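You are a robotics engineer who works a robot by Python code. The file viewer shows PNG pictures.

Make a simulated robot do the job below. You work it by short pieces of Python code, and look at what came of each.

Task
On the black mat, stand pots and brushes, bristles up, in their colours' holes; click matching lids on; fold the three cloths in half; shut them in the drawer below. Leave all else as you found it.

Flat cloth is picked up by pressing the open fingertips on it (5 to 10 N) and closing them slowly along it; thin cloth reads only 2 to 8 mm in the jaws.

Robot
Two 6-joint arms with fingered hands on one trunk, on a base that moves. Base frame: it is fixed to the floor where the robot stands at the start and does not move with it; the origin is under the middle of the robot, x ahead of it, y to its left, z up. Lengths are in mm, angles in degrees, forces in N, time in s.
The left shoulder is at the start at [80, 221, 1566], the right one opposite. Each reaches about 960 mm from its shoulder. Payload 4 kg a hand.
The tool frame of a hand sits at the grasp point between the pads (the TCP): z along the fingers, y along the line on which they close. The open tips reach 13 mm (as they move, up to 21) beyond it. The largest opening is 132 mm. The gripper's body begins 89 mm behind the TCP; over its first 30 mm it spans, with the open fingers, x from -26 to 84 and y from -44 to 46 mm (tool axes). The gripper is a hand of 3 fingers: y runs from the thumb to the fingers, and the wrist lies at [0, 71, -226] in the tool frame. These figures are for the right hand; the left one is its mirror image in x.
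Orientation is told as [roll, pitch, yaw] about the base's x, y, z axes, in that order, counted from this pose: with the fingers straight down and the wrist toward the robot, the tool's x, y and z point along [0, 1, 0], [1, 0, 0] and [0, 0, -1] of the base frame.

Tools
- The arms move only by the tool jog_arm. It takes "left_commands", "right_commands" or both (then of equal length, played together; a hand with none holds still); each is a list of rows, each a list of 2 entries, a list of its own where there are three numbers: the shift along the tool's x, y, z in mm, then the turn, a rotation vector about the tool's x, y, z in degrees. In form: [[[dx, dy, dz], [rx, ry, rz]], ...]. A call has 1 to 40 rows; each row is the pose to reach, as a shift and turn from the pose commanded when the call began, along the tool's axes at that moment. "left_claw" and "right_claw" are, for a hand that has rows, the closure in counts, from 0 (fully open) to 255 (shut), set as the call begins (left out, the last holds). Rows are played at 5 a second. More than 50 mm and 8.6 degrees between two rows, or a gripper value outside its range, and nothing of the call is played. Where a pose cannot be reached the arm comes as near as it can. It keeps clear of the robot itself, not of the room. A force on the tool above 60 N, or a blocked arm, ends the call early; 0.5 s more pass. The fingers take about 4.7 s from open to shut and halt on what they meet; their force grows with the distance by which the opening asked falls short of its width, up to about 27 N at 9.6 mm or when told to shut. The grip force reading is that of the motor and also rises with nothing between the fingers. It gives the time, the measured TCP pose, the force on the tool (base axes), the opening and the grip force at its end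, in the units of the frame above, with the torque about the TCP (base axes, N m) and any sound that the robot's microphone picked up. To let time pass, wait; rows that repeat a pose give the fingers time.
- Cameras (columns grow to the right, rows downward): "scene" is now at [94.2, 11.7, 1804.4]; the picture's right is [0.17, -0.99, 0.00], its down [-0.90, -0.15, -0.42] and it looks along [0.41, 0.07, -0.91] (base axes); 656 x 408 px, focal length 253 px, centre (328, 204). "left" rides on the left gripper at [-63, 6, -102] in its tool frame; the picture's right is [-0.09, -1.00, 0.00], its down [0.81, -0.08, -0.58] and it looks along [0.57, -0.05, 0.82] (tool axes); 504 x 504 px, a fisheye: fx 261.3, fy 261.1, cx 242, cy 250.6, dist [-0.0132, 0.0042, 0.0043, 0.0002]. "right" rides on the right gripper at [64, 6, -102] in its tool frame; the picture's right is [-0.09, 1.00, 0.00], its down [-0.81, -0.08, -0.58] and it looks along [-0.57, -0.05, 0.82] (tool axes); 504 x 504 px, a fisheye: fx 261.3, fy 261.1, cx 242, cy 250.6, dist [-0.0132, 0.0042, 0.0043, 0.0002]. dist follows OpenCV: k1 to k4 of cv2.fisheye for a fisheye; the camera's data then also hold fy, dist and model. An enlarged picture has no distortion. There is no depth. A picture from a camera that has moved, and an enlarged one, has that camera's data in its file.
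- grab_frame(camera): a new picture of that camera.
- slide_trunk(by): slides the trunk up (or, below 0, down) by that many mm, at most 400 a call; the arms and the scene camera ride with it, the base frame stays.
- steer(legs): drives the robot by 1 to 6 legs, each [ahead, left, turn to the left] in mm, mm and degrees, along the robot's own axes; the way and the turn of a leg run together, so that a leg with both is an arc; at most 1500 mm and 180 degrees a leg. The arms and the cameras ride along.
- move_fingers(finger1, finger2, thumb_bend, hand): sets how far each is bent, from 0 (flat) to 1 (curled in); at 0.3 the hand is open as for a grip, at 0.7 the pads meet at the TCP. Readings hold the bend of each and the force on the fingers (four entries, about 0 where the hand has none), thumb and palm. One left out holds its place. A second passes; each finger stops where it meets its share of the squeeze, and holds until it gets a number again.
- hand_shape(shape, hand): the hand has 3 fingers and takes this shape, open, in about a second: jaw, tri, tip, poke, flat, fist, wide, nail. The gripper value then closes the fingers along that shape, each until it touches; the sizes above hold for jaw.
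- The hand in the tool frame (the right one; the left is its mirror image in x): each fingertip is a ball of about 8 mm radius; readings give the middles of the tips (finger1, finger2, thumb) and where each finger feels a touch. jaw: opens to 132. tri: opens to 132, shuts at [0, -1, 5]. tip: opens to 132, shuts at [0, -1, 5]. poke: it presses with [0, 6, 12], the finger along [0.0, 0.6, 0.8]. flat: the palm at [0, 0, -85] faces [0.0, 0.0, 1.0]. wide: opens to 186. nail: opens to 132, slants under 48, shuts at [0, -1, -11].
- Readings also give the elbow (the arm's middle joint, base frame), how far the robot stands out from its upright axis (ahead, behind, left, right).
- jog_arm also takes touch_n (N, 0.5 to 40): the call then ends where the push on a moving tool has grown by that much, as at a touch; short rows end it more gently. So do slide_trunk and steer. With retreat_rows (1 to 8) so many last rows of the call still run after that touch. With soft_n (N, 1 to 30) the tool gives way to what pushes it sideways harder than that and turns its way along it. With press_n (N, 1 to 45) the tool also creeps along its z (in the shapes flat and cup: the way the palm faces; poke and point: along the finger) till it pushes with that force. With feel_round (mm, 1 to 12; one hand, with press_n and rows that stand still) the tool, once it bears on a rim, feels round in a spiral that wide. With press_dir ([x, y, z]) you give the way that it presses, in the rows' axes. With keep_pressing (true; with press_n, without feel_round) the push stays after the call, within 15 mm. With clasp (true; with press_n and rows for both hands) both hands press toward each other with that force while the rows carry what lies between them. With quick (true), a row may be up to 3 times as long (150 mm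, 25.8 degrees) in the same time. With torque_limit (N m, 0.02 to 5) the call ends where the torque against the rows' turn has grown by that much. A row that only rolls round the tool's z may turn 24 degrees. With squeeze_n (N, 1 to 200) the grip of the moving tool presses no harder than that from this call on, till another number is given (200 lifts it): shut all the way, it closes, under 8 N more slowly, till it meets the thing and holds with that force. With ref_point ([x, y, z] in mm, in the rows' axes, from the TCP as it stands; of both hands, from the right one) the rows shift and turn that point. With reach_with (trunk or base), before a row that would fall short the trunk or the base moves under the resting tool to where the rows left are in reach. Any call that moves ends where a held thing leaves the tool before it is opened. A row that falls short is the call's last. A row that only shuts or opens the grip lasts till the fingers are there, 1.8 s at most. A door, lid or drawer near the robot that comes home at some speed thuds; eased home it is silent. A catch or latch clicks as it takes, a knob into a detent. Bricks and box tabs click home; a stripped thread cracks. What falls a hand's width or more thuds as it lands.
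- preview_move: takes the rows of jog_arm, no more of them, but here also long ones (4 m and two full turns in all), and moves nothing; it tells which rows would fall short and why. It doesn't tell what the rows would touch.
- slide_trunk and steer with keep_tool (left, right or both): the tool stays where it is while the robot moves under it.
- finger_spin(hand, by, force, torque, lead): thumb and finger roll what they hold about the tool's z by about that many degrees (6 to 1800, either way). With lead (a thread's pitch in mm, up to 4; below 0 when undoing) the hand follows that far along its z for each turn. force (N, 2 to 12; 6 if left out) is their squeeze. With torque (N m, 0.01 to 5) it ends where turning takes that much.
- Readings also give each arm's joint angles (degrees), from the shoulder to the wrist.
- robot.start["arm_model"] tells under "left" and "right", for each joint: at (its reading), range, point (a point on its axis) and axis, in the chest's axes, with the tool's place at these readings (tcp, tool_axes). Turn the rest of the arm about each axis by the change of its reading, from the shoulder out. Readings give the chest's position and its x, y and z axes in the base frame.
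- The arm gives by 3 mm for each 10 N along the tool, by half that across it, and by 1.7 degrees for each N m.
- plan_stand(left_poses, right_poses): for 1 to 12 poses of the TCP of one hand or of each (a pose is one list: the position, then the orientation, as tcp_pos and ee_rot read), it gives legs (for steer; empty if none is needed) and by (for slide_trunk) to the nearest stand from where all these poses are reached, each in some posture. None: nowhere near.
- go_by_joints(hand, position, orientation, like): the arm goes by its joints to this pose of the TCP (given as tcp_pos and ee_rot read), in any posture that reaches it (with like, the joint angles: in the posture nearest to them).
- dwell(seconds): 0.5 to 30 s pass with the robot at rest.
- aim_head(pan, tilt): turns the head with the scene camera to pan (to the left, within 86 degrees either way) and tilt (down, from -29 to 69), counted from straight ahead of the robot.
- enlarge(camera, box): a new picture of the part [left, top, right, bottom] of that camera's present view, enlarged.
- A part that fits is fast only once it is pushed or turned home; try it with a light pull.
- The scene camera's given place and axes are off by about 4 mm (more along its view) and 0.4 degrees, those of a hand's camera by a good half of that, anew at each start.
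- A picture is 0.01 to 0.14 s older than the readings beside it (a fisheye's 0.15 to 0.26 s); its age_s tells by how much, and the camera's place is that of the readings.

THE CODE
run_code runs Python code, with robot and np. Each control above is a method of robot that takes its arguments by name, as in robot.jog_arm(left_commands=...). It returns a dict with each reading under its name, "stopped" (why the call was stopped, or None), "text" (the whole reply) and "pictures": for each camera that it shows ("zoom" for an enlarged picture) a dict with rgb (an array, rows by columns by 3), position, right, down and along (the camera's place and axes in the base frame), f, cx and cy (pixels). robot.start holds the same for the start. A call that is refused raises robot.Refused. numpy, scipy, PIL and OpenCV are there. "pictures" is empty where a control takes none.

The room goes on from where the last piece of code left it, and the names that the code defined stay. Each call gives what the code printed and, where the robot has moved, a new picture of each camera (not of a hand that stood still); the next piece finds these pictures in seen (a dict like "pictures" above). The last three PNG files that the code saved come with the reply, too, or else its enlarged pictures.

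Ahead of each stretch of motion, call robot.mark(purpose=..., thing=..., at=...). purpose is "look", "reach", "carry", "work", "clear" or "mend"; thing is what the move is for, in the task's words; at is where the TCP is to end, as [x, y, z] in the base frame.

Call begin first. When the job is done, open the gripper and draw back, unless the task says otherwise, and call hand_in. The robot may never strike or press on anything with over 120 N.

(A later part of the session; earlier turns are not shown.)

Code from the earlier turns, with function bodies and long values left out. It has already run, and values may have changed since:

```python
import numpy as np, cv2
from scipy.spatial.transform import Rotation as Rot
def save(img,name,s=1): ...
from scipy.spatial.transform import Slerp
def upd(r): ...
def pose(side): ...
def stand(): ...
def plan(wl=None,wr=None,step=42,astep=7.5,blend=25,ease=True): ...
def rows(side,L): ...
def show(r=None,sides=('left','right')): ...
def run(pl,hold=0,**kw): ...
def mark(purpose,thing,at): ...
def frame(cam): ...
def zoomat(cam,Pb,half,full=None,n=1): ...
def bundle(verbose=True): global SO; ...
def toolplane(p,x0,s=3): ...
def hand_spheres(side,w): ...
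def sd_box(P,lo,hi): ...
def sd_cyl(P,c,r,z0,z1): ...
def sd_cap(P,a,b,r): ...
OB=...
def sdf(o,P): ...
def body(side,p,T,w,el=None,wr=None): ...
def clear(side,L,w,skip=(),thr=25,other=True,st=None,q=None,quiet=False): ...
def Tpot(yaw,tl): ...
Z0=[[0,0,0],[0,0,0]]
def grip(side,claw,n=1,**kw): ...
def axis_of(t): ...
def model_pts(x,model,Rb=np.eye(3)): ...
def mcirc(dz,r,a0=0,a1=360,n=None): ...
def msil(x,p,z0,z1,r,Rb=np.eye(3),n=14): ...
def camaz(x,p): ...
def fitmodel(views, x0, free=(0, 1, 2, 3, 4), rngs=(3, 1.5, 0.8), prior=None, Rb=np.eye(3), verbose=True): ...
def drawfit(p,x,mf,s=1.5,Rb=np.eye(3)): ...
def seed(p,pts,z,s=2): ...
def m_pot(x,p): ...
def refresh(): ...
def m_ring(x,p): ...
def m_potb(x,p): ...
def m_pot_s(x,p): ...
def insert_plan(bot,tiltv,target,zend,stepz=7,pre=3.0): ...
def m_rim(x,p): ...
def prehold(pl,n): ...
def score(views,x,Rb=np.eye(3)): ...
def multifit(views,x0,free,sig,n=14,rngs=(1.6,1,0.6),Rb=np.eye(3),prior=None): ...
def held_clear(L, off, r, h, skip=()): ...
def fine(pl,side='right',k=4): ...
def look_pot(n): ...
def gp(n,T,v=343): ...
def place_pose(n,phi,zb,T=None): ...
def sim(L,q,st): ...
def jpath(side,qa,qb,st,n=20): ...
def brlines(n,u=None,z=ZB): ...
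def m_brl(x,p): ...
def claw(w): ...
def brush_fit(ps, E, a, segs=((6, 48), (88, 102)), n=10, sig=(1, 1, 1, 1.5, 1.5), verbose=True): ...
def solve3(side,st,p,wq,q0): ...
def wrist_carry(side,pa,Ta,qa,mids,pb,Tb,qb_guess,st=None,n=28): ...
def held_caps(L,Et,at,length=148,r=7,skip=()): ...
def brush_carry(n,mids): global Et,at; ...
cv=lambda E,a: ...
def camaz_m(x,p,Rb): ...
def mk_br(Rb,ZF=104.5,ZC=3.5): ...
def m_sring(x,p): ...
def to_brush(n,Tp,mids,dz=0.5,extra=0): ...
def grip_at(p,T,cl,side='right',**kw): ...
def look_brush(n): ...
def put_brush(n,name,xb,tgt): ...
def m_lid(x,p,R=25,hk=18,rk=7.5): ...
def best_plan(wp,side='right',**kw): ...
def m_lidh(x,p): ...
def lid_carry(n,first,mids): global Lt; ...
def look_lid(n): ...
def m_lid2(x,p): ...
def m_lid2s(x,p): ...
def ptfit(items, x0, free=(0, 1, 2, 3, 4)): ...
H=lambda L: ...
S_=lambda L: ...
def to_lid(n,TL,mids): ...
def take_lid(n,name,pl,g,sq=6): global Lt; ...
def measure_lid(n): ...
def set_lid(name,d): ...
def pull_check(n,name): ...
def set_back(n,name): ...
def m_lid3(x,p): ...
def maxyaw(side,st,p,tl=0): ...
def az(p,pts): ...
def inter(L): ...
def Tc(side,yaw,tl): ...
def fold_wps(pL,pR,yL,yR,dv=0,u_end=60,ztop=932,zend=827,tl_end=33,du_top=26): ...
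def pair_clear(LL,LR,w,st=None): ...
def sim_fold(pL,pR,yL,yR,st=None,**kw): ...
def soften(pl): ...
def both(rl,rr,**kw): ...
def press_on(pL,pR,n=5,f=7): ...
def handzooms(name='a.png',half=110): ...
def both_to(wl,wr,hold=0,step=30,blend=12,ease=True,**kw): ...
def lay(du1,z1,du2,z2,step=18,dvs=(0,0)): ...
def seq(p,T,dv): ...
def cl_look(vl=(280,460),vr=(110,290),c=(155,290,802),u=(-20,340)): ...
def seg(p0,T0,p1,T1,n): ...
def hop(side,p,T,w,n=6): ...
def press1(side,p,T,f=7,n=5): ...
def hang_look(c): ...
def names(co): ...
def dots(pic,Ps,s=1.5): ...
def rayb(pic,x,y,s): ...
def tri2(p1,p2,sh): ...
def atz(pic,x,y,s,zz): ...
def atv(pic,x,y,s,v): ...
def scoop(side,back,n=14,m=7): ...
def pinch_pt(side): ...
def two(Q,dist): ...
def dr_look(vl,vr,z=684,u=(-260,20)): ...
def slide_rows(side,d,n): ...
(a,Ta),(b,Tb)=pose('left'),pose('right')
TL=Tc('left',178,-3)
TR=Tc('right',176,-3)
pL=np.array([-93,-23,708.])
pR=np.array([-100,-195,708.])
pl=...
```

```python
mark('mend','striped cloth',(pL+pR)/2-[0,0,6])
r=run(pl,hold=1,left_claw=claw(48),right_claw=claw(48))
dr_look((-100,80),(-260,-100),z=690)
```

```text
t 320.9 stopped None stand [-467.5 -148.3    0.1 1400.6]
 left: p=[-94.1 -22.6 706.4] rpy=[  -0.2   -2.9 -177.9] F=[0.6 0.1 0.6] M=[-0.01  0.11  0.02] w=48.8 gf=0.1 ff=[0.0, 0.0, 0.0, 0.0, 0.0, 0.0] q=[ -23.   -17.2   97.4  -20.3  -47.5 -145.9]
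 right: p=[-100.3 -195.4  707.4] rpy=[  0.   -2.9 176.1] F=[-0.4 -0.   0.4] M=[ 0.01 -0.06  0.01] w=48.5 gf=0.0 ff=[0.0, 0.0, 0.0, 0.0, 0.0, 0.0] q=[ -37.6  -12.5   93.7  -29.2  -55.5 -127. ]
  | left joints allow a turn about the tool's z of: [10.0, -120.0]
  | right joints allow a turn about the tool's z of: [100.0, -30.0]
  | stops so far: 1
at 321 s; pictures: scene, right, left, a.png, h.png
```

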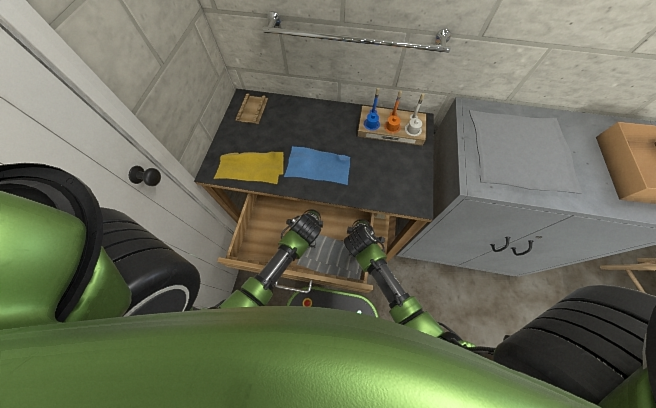

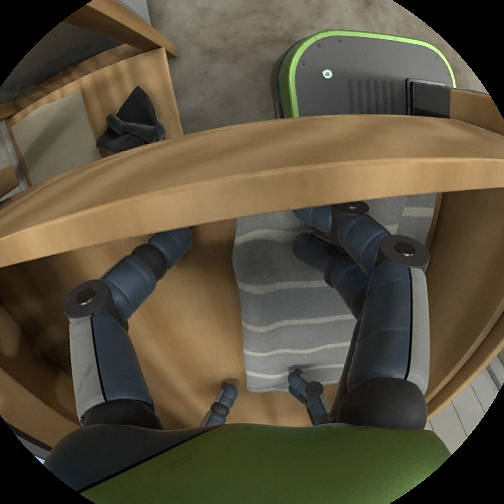

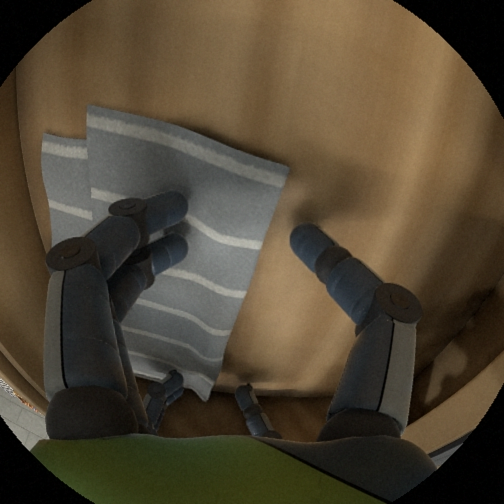

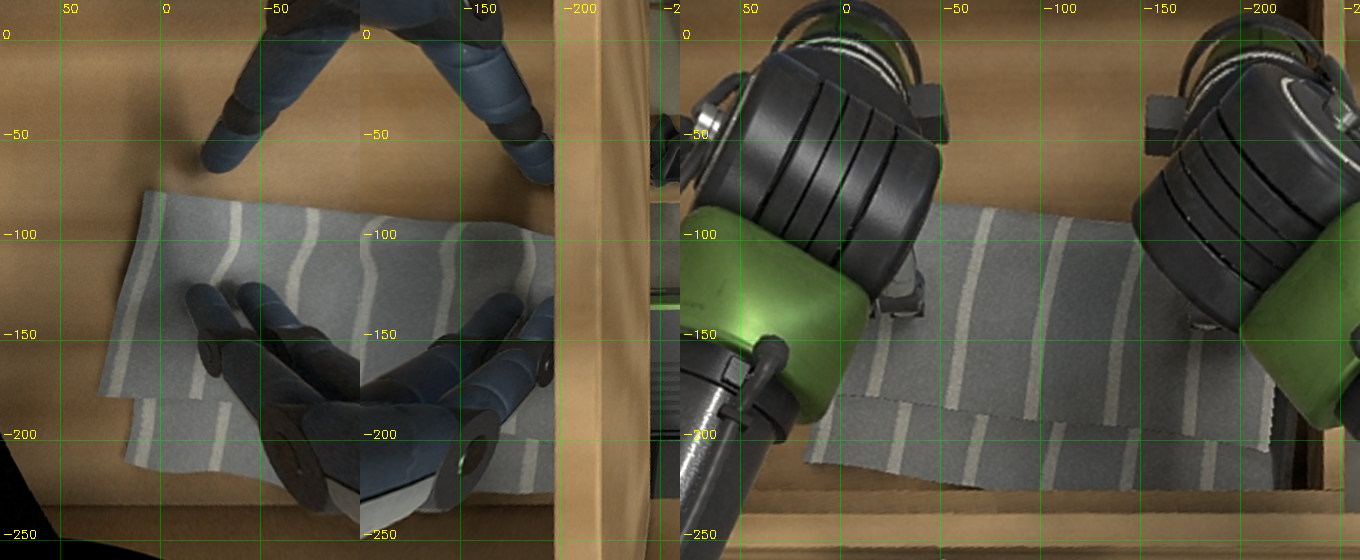

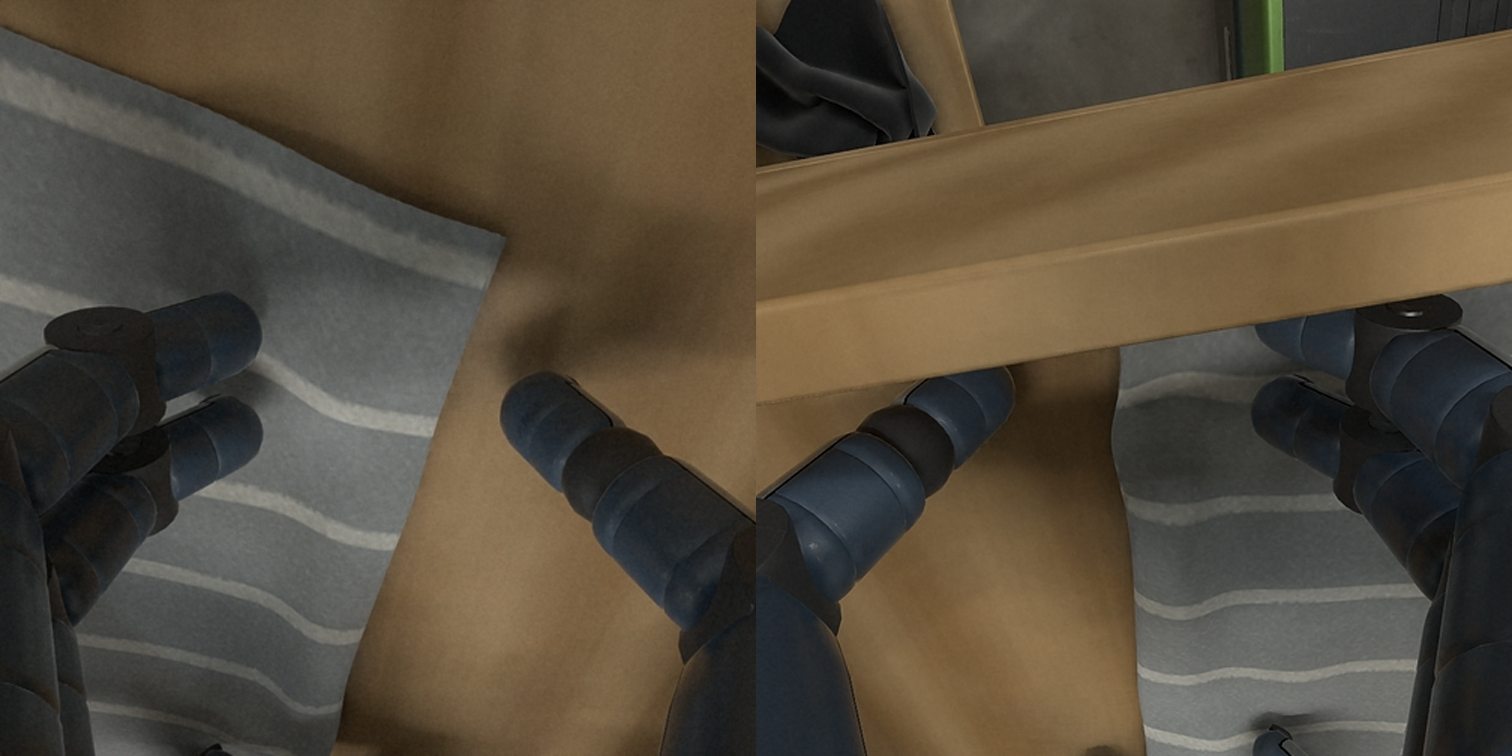

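```python
TL=Tc('left',178,-9); TR=Tc('right',176,-9)
pL=np.array([-92,-27,706.]); pR=np.array([-109,-190,706.])
(a,Ta),(b,Tb)=pose('left'),pose('right')
pl={'left':[(a+(pL-a)*t,Slerp([0,1],Rot.from_matrix([Ta,TL]))(t).as_matrix()) for t in (0.33,0.67,1,1)],'right':[(b+(pR-b)*t,Slerp([0,1],Rot.from_matrix([Tb,TR]))(t).as_matrix()) for t in (0.33,0.67,1,1)]}
for s,p,T in (('left',pL,TL),('right',pR,TR)): clear(s,[(p,T),(p+[-58 if s=='left' else -36,0,-3],T)],32,other=False,thr=30)
r=run(pl,left_claw=claw(32),right_claw=claw(32))
r=both([Z0]*6,[Z0]*6,press_n=2.5)
dr_look((-100,80),(-260,-100),z=690)
```

```text
left n=2 ikerr=0.0 qmin=[ -26.  -21.   95.  -18.  -54. -151.] qmax=[ -21.  -13.  100.  -15.  -53. -144.] dq=8 {'mat': (26.2, 'fing', 0)}
 right n=2 ikerr=0.0 qmin=[ -41.  -14.   92.  -25.  -61. -132.] qmax=[ -37.  -10.   95.  -23.  -60. -126.] dq=5 {'dwR': (25.9, 'fing', 0)}
t 322.8 stopped None stand [-467.3 -148.3    0.1 1400.6]
 left: p=[-91.7 -27.1 706.2] rpy=[   0.1   -9.1 -177.9] F=[ 0.2 -0.1 -0.1] M=[0.01 0.07 0.03] w=31.4 gf=0.1 ff=[0.1, 0.0, 0.1, 0.0, 0.1, 0.0] q=[ -21.3  -13.6   95.3  -14.4  -53.7 -151.2]
 right: p=[-109.3 -189.7  705.7] rpy=[  0.7  -9.3 176.1] F=[ 0.3 -0.3  0. ] M=[0.06 0.04 0.02] w=33.0 gf=0.1 ff=[0.1, 0.0, 0.1, 0.1, 0.0, 0.0] q=[ -36.7  -10.    92.1  -23.2  -60.3 -131.7]
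  | left joints allow a turn about the tool's z of: [10.0, -110.0]
  | right joints allow a turn about the tool's z of: [90.0, -20.0]
  | stops so far: 1
t 324.5 stopped None stand [-467.7 -148.3    0.1 1400.7]
 left: p=[-92.  -27.4 704.2] rpy=[   0.1   -9.  -177.8] F=[0.7 0.2 1.7] M=[0.05 0.08 0.04] w=32.3 gf=0.0 ff=[0.0, 0.0, 0.1, 0.0, 1.4, 0.1] q=[ -21.4  -13.6   94.9  -14.6  -53.3 -150.9]
 right: p=[-109.7 -189.8  705. ] rpy=[  0.7  -9.2 176. ] F=[ 0.5 -0.8  3.4] M=[ 0.11 -0.02  0.01] w=32.3 gf=0.1 ff=[0.1, 0.0, 0.0, 0.0, 3.1, 0.1] q=[ -36.7  -10.1   92.   -23.3  -60.1 -131.4]
  | left_touch: [-, -, [-1.6, -27.4, 15.2]]
  | right_touch: [-, -, [-4.0, -26.4, 14.9]]
  | left joints allow a turn about the tool's z of: [10.0, -110.0]
  | right joints allow a turn about the tool's z of: [100.0, -20.0]
  | stops so far: 1
at 325 s; pictures: scene, right, left, a.png, h.png
```

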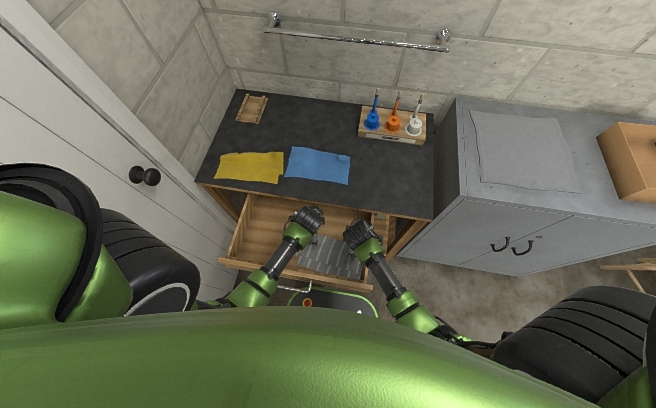

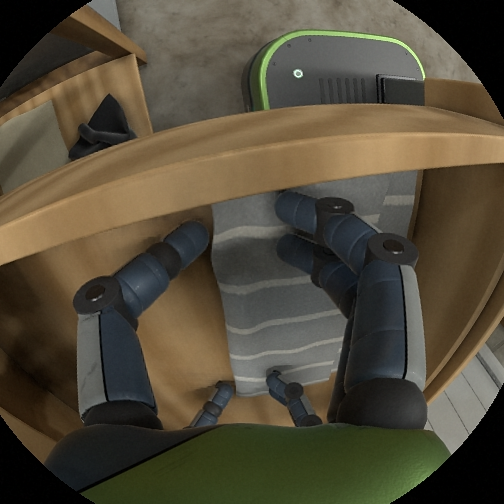

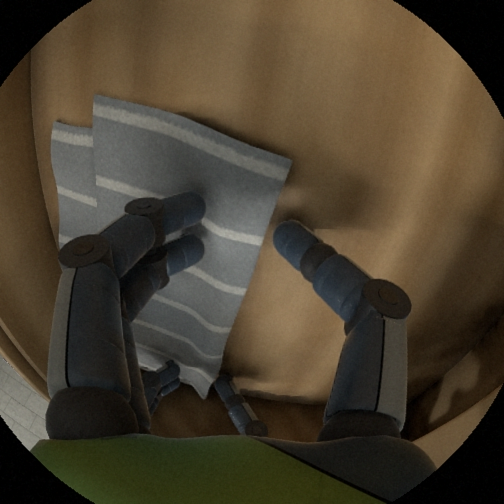

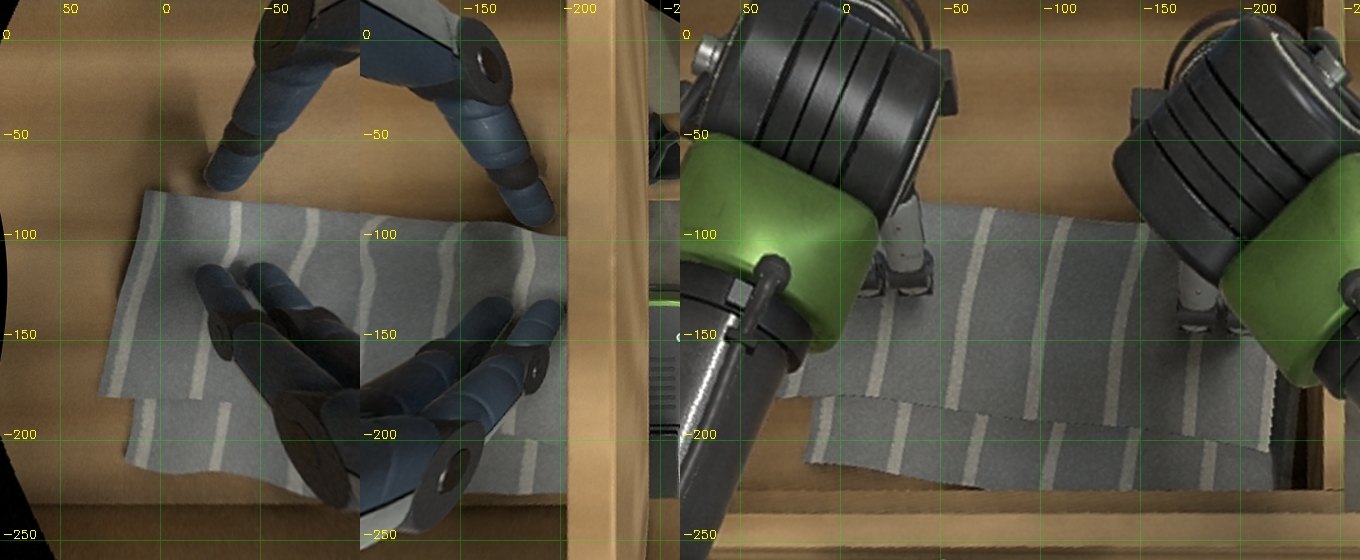

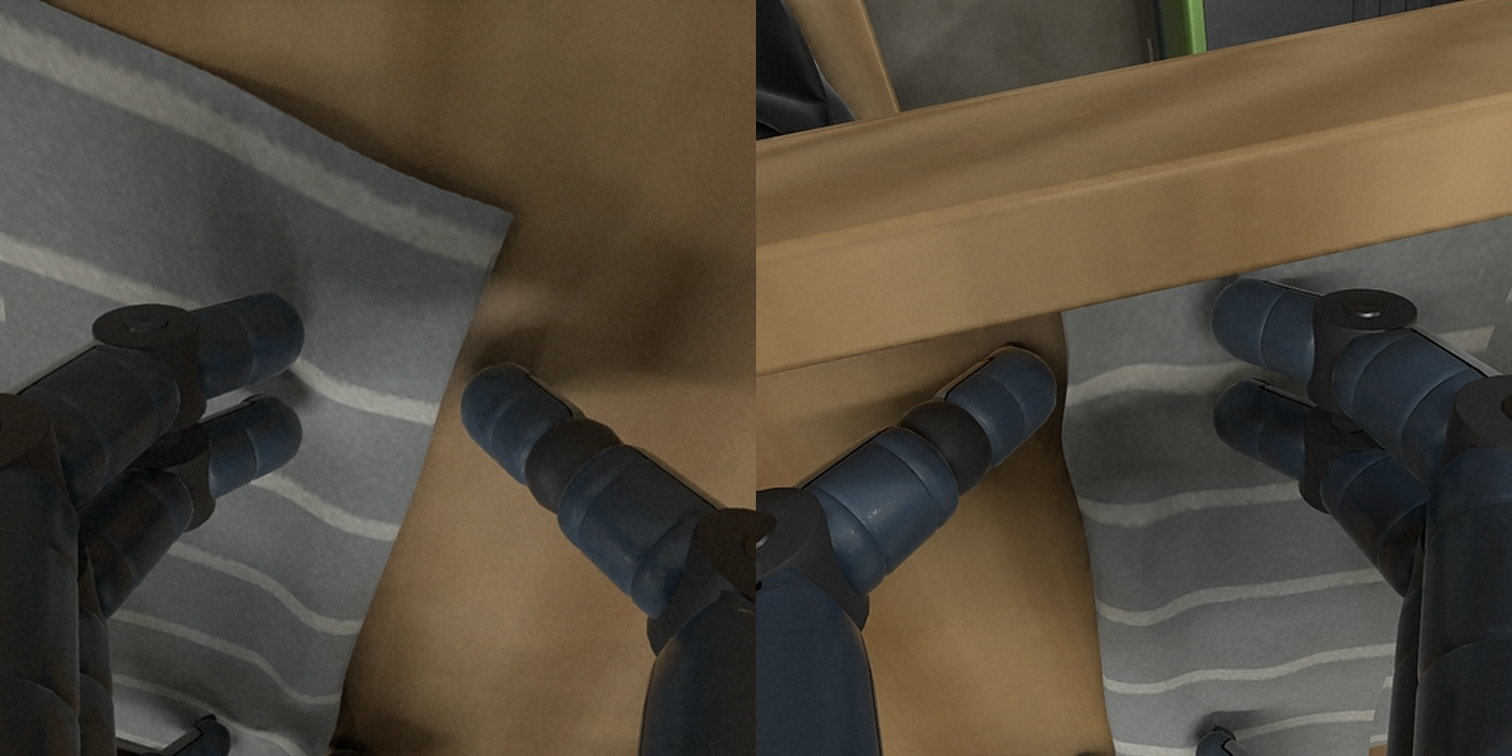

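```python
r=both(slide_rows('left',(-54,0,0),8),slide_rows('right',(-33,0,0),8),press_n=2)
dr_look((-100,80),(-260,-100),z=690)
```

```text
t 326.6 stopped None stand [-468.  -148.3    0.1 1400.6]
 left: p=[-146.   -26.9  704.2] rpy=[   0.1   -8.9 -177.9] F=[ 1.8 -0.2  1.1] M=[0.05 0.16 0.01] w=32.7 gf=0.1 ff=[0.0, 0.0, 0.0, 0.0, 1.1, 0.0] q=[ -26.1  -20.8  100.6  -17.5  -52.9 -144.8]
 right: p=[-142.8 -189.7  705.2] rpy=[  0.7  -9.2 176. ] F=[ 1.2 -0.5  1.8] M=[0.1  0.04 0.01] w=32.7 gf=0.0 ff=[0.1, 0.0, 0.1, 0.1, 1.2, 0.1] q=[ -40.8  -13.9   95.3  -24.9  -61.4 -127. ]
  | left_touch: [-, -, [-2.0, -26.7, 14.2]]
  | right_touch: [-, -, [-4.9, -27.5, 14.8]]
  | left joints allow a turn about the tool's z of: [10.0, -100.0]
  | right joints allow a turn about the tool's z of: [90.0, -30.0]
  | stops so far: 1
at 327 s; pictures: scene, right, left, a.png, h.png
```

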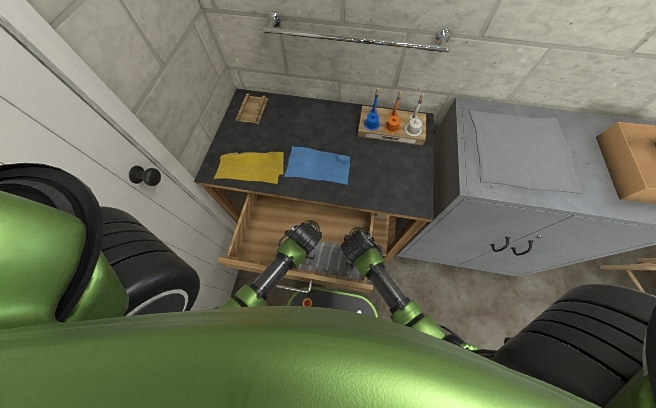

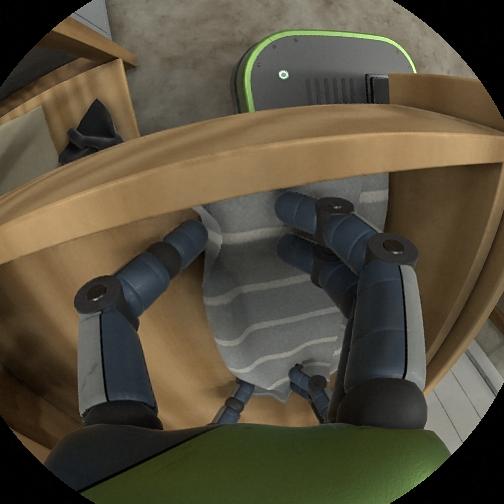

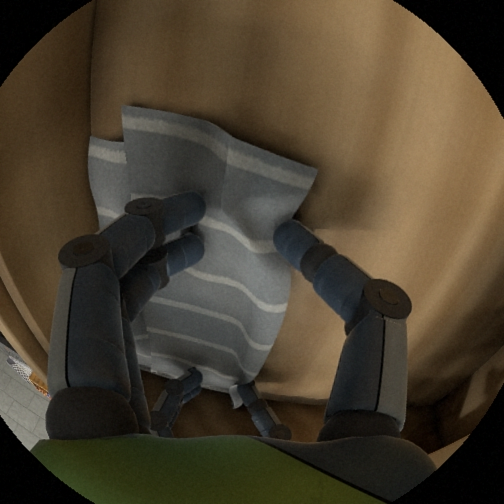

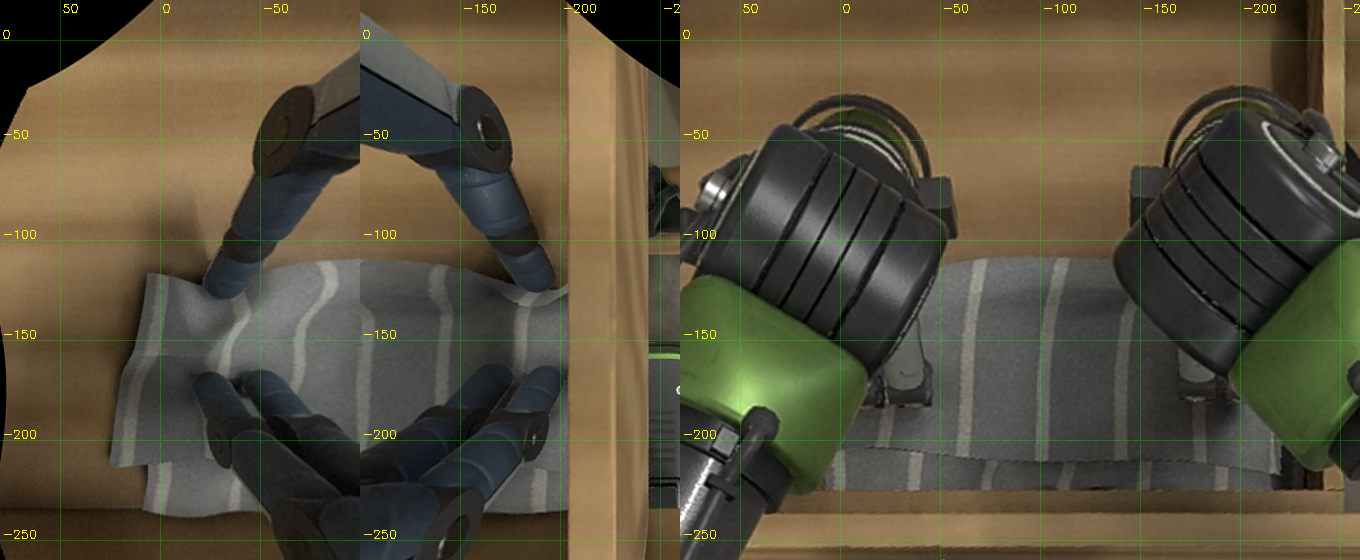

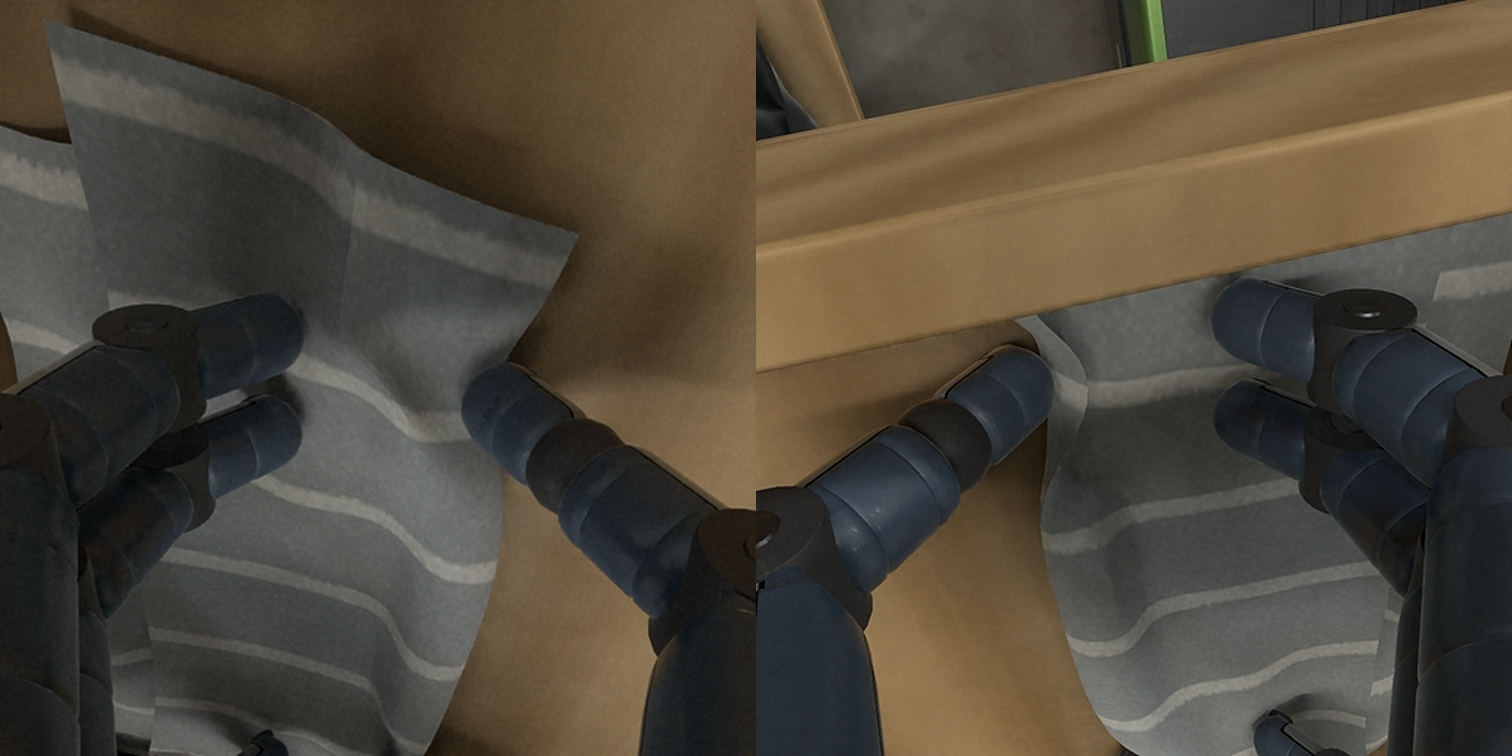

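```python
(a,Ta),(b,Tb)=pose('left'),pose('right')
mark('clear','striped cloth',(a+b)/2+[0,0,60])
TL=Tc('left',178,-3); TR=Tc('right',176,-3)
pl=plan(wl=[(a+[1,0,22],Ta),(a+[10,0,62],TL)],wr=[(b+[1,0,22],Tb),(b+[10,0,62],TR)],step=14,blend=10)
r=run(pl,hold=1)
dr_look((-100,80),(-260,-100),z=690)
```

```text
t 328.5 stopped None stand [-467.9 -148.3    0.1 1400.6]
 left: p=[-136.2  -27.   766. ] rpy=[  -0.4   -3.1 -178.2] F=[ 0.4 -0.2 -0.9] M=[ 0.02  0.04 -0.01] w=32.3 gf=0.1 ff=[0.0, 0.1, 0.0, 0.1, 0.0, 0.0] q=[ -28.2  -24.4  112.7  -21.1  -57.1 -143.8]
 right: p=[-133.5 -190.2  766.2] rpy=[  0.4  -2.9 175.8] F=[-0.  -0.2 -0.2] M=[ 0.05 -0.02  0.01] w=32.3 gf=0.1 ff=[0.1, 0.0, 0.1, 0.0, 0.1, 0.0] q=[ -43.1  -17.1  107.5  -29.3  -66.5 -126.4]
  | left joints allow a turn about the tool's z of: [10.0, -90.0]
  | right joints allow a turn about the tool's z of: [70.0, -30.0]
  | stops so far: 1
at 329 s; pictures: scene, right, left, a.png, h.png
```

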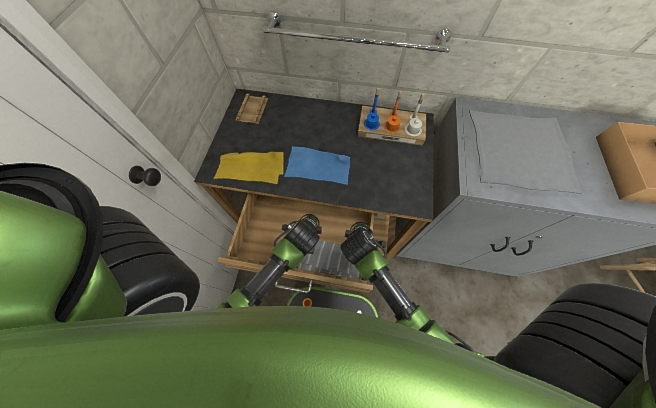

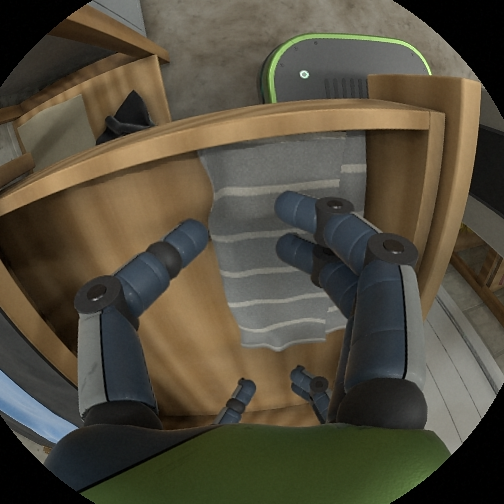

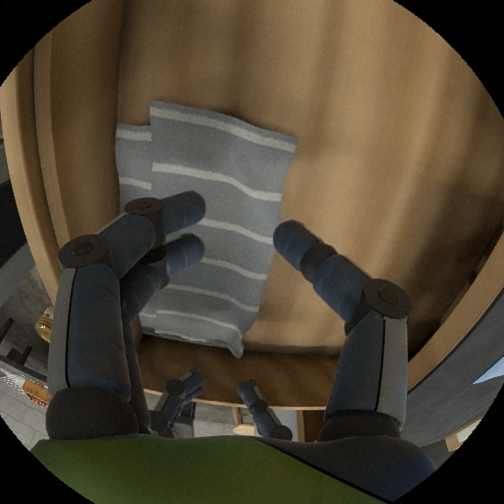

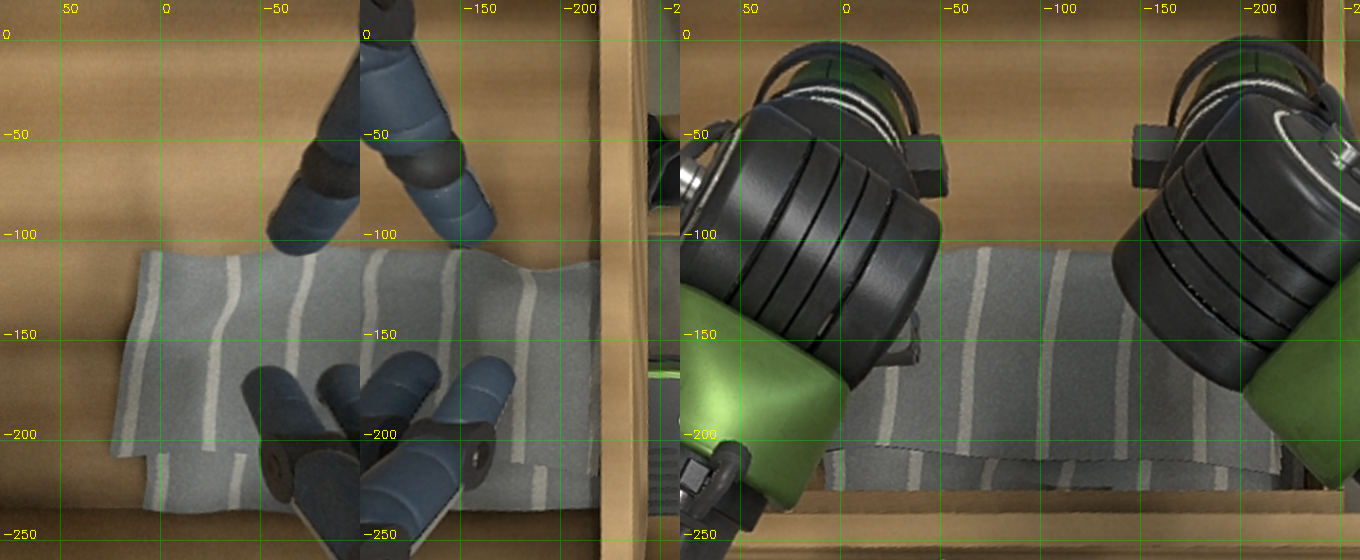

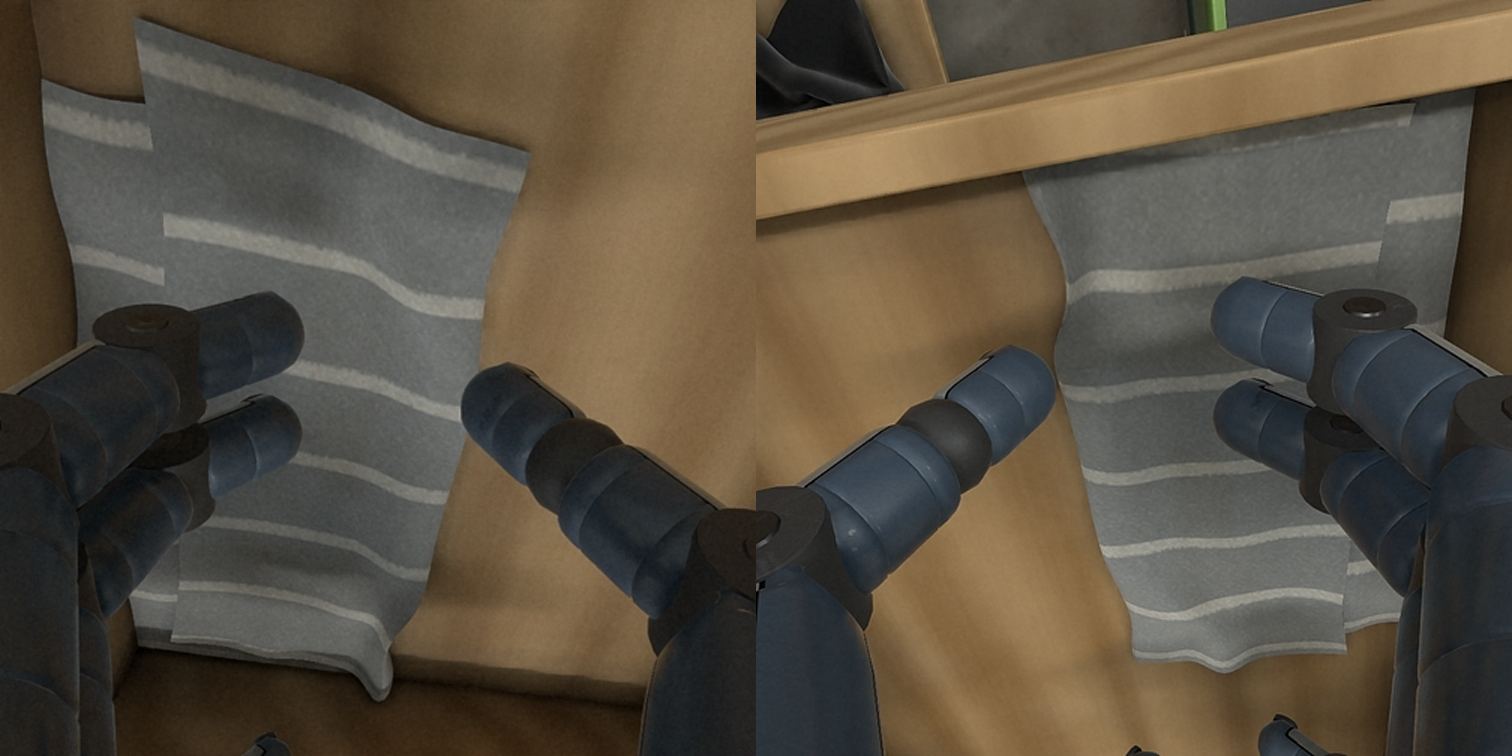

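```python
OB['dfloor']=('box',(-235,-236,670),(100,249,685.3))
st=stand(); stC=(-440.,-40.,0.1,1400.6); dS=np.array([stC[0]-st[0],stC[1]-st[1],0])
TL=Tc('left',180,0); TR=Tc('right',177,0)
pL=np.array([214,94,850.]); pR=np.array([205,-93,850.])
(a,Ta),(b,Tb)=pose('left'),pose('right')
pl=plan(wl=[(np.array([-108,-24,842.]),Ta),(np.array([20,-18,868.]),TL),(pL-dS,TL)],wr=[(np.array([-106,-194,842.]),Tb),(np.array([14,-199,868.]),TR),(pR-dS,TR)],step=38,blend=40)
pv=robot.preview_move(left_commands=rows('left',pl['left']),right_commands=rows('right',pl['right'])); print(pv['text'][:100])
for s in ('left','right'): clear(s,pl[s],40,other=False,thr=30)
pair_clear(pl['left'],pl['right'],48)
for s,p,T in (('left',pL,TL),('right',pR,TR)): clear(s,[(p,T),(p+[0,0,-33],T),(p+[38,0,-33],T)],48,other=False,thr=30,st=stC,skip=('mat',))
```

```text
every row is in reach
left fingertips at the last pose, as now bent (base frame): [[697.0, 235.0, 84
 left n=12 ikerr=0.0 qmin=[ -27.  -24.   77.  -20.  -69. -169.] qmax=[ -10.   21.  121.   -7.  -59. -147.] dq=8 {}
 right n=12 ikerr=0.0 qmin=[ -42.  -16.   74.  -28.  -75. -154.] qmax=[ -19.   23.  116.  -16.  -60. -129.] dq=7 {}
 pair (np.float64(27.4), 'wrist', 'wrist', 0)
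 left n=3 ikerr=0.0 qmin=[ -10.   21.   61.   -8.  -59. -169.] qmax=[  -9.   28.   77.   -7.  -49. -168.] dq=11 {}
 right n=3 ikerr=0.0 qmin=[ -19.   23.   57.  -17.  -60. -154.] qmax=[ -18.   30.   74.  -16.  -51. -153.] dq=11 {}
at 329 s; pictures: scene
```

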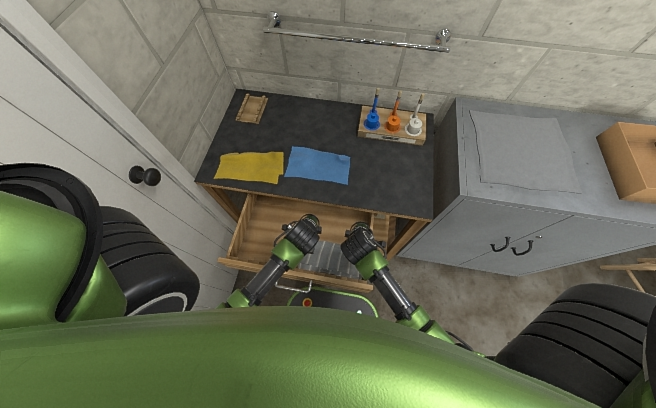

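```python
TL=Tc('left',177,0)
pl=plan(wl=[(np.array([-108,-24,842.]),Ta),(np.array([20,-18,868.]),TL),(pL-dS,TL)],wr=[(np.array([-106,-194,842.]),Tb),(np.array([14,-199,868.]),TR),(pR-dS,TR)],step=38,blend=40)
mark('reach','blue cloth',(pL+pR)/2-[0,0,33])
r=run(pl,left_claw=claw(48),right_claw=claw(48))
st=stand()
r=upd(robot.steer(legs=[[float(stC[0]-st[0]),float(stC[1]-st[1]),0]])); show(r)
cl_look(vl=(10,180),vr=(-180,-10),c=(165,0,802),u=(40,320))
F=frame('scene'); zz=zoomat('scene',(-130,0,720),140,F,1); save(zz['rgb'],'b.png',2)
```

```text
t 331.5 stopped None stand [-464.9 -148.2    0.1 1400.6]
 left: p=[186.3 -13.4 849.8] rpy=[   0.1   -0.2 -177.1] F=[0.3 0.1 0.4] M=[-0.03  0.05  0.01] w=47.9 gf=0.1 ff=[0.0, 0.1, 0.1, 0.0, 0.1, 0.0] q=[ -10.4   20.7   78.1   -9.6  -59.8 -165. ]
 right: p=[ 177.7 -201.4  850. ] rpy=[  0.   -0.3 176.9] F=[-0.8 -0.2 -0.1] M=[ 0.04 -0.12  0.02] w=47.9 gf=0.2 ff=[0.0, 0.1, 0.0, 0.0, 0.0, 0.1] q=[ -18.8   22.3   75.6  -16.1  -61.2 -154.6]
  | left joints allow a turn about the tool's z of: [0.0, -140.0]
  | right joints allow a turn about the tool's z of: [120.0, -10.0]
  | stops so far: 1
t 333.6 stopped None stand [-440.4  -41.7    0.4 1400.6]
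 left: p=[210.8  93.1 849.9] rpy=[   0.1   -0.2 -177.1] F=[ 0.   0.6 -0.3] M=[-0.09 -0.   -0.03] w=47.9 gf=0.1 ff=[0.1, 0.1, 0.0, 0.1, 0.0, 0.1] q=[ -10.5   20.6   78.1   -9.6  -59.8 -165. ]
 right: p=[201.8 -94.4 849.7] rpy=[ -0.1  -0.2 176.8] F=[ 0.2 -0.4  0. ] M=[0.06 0.04 0.02] w=47.9 gf=0.0 ff=[0.0, 0.1, 0.1, 0.1, 0.0, 0.0] q=[ -18.8   22.3   75.6  -16.1  -61.1 -154.5]
  | stops so far: 1
at 334 s; pictures: scene, right, left, a.png, h.png, b.png
```

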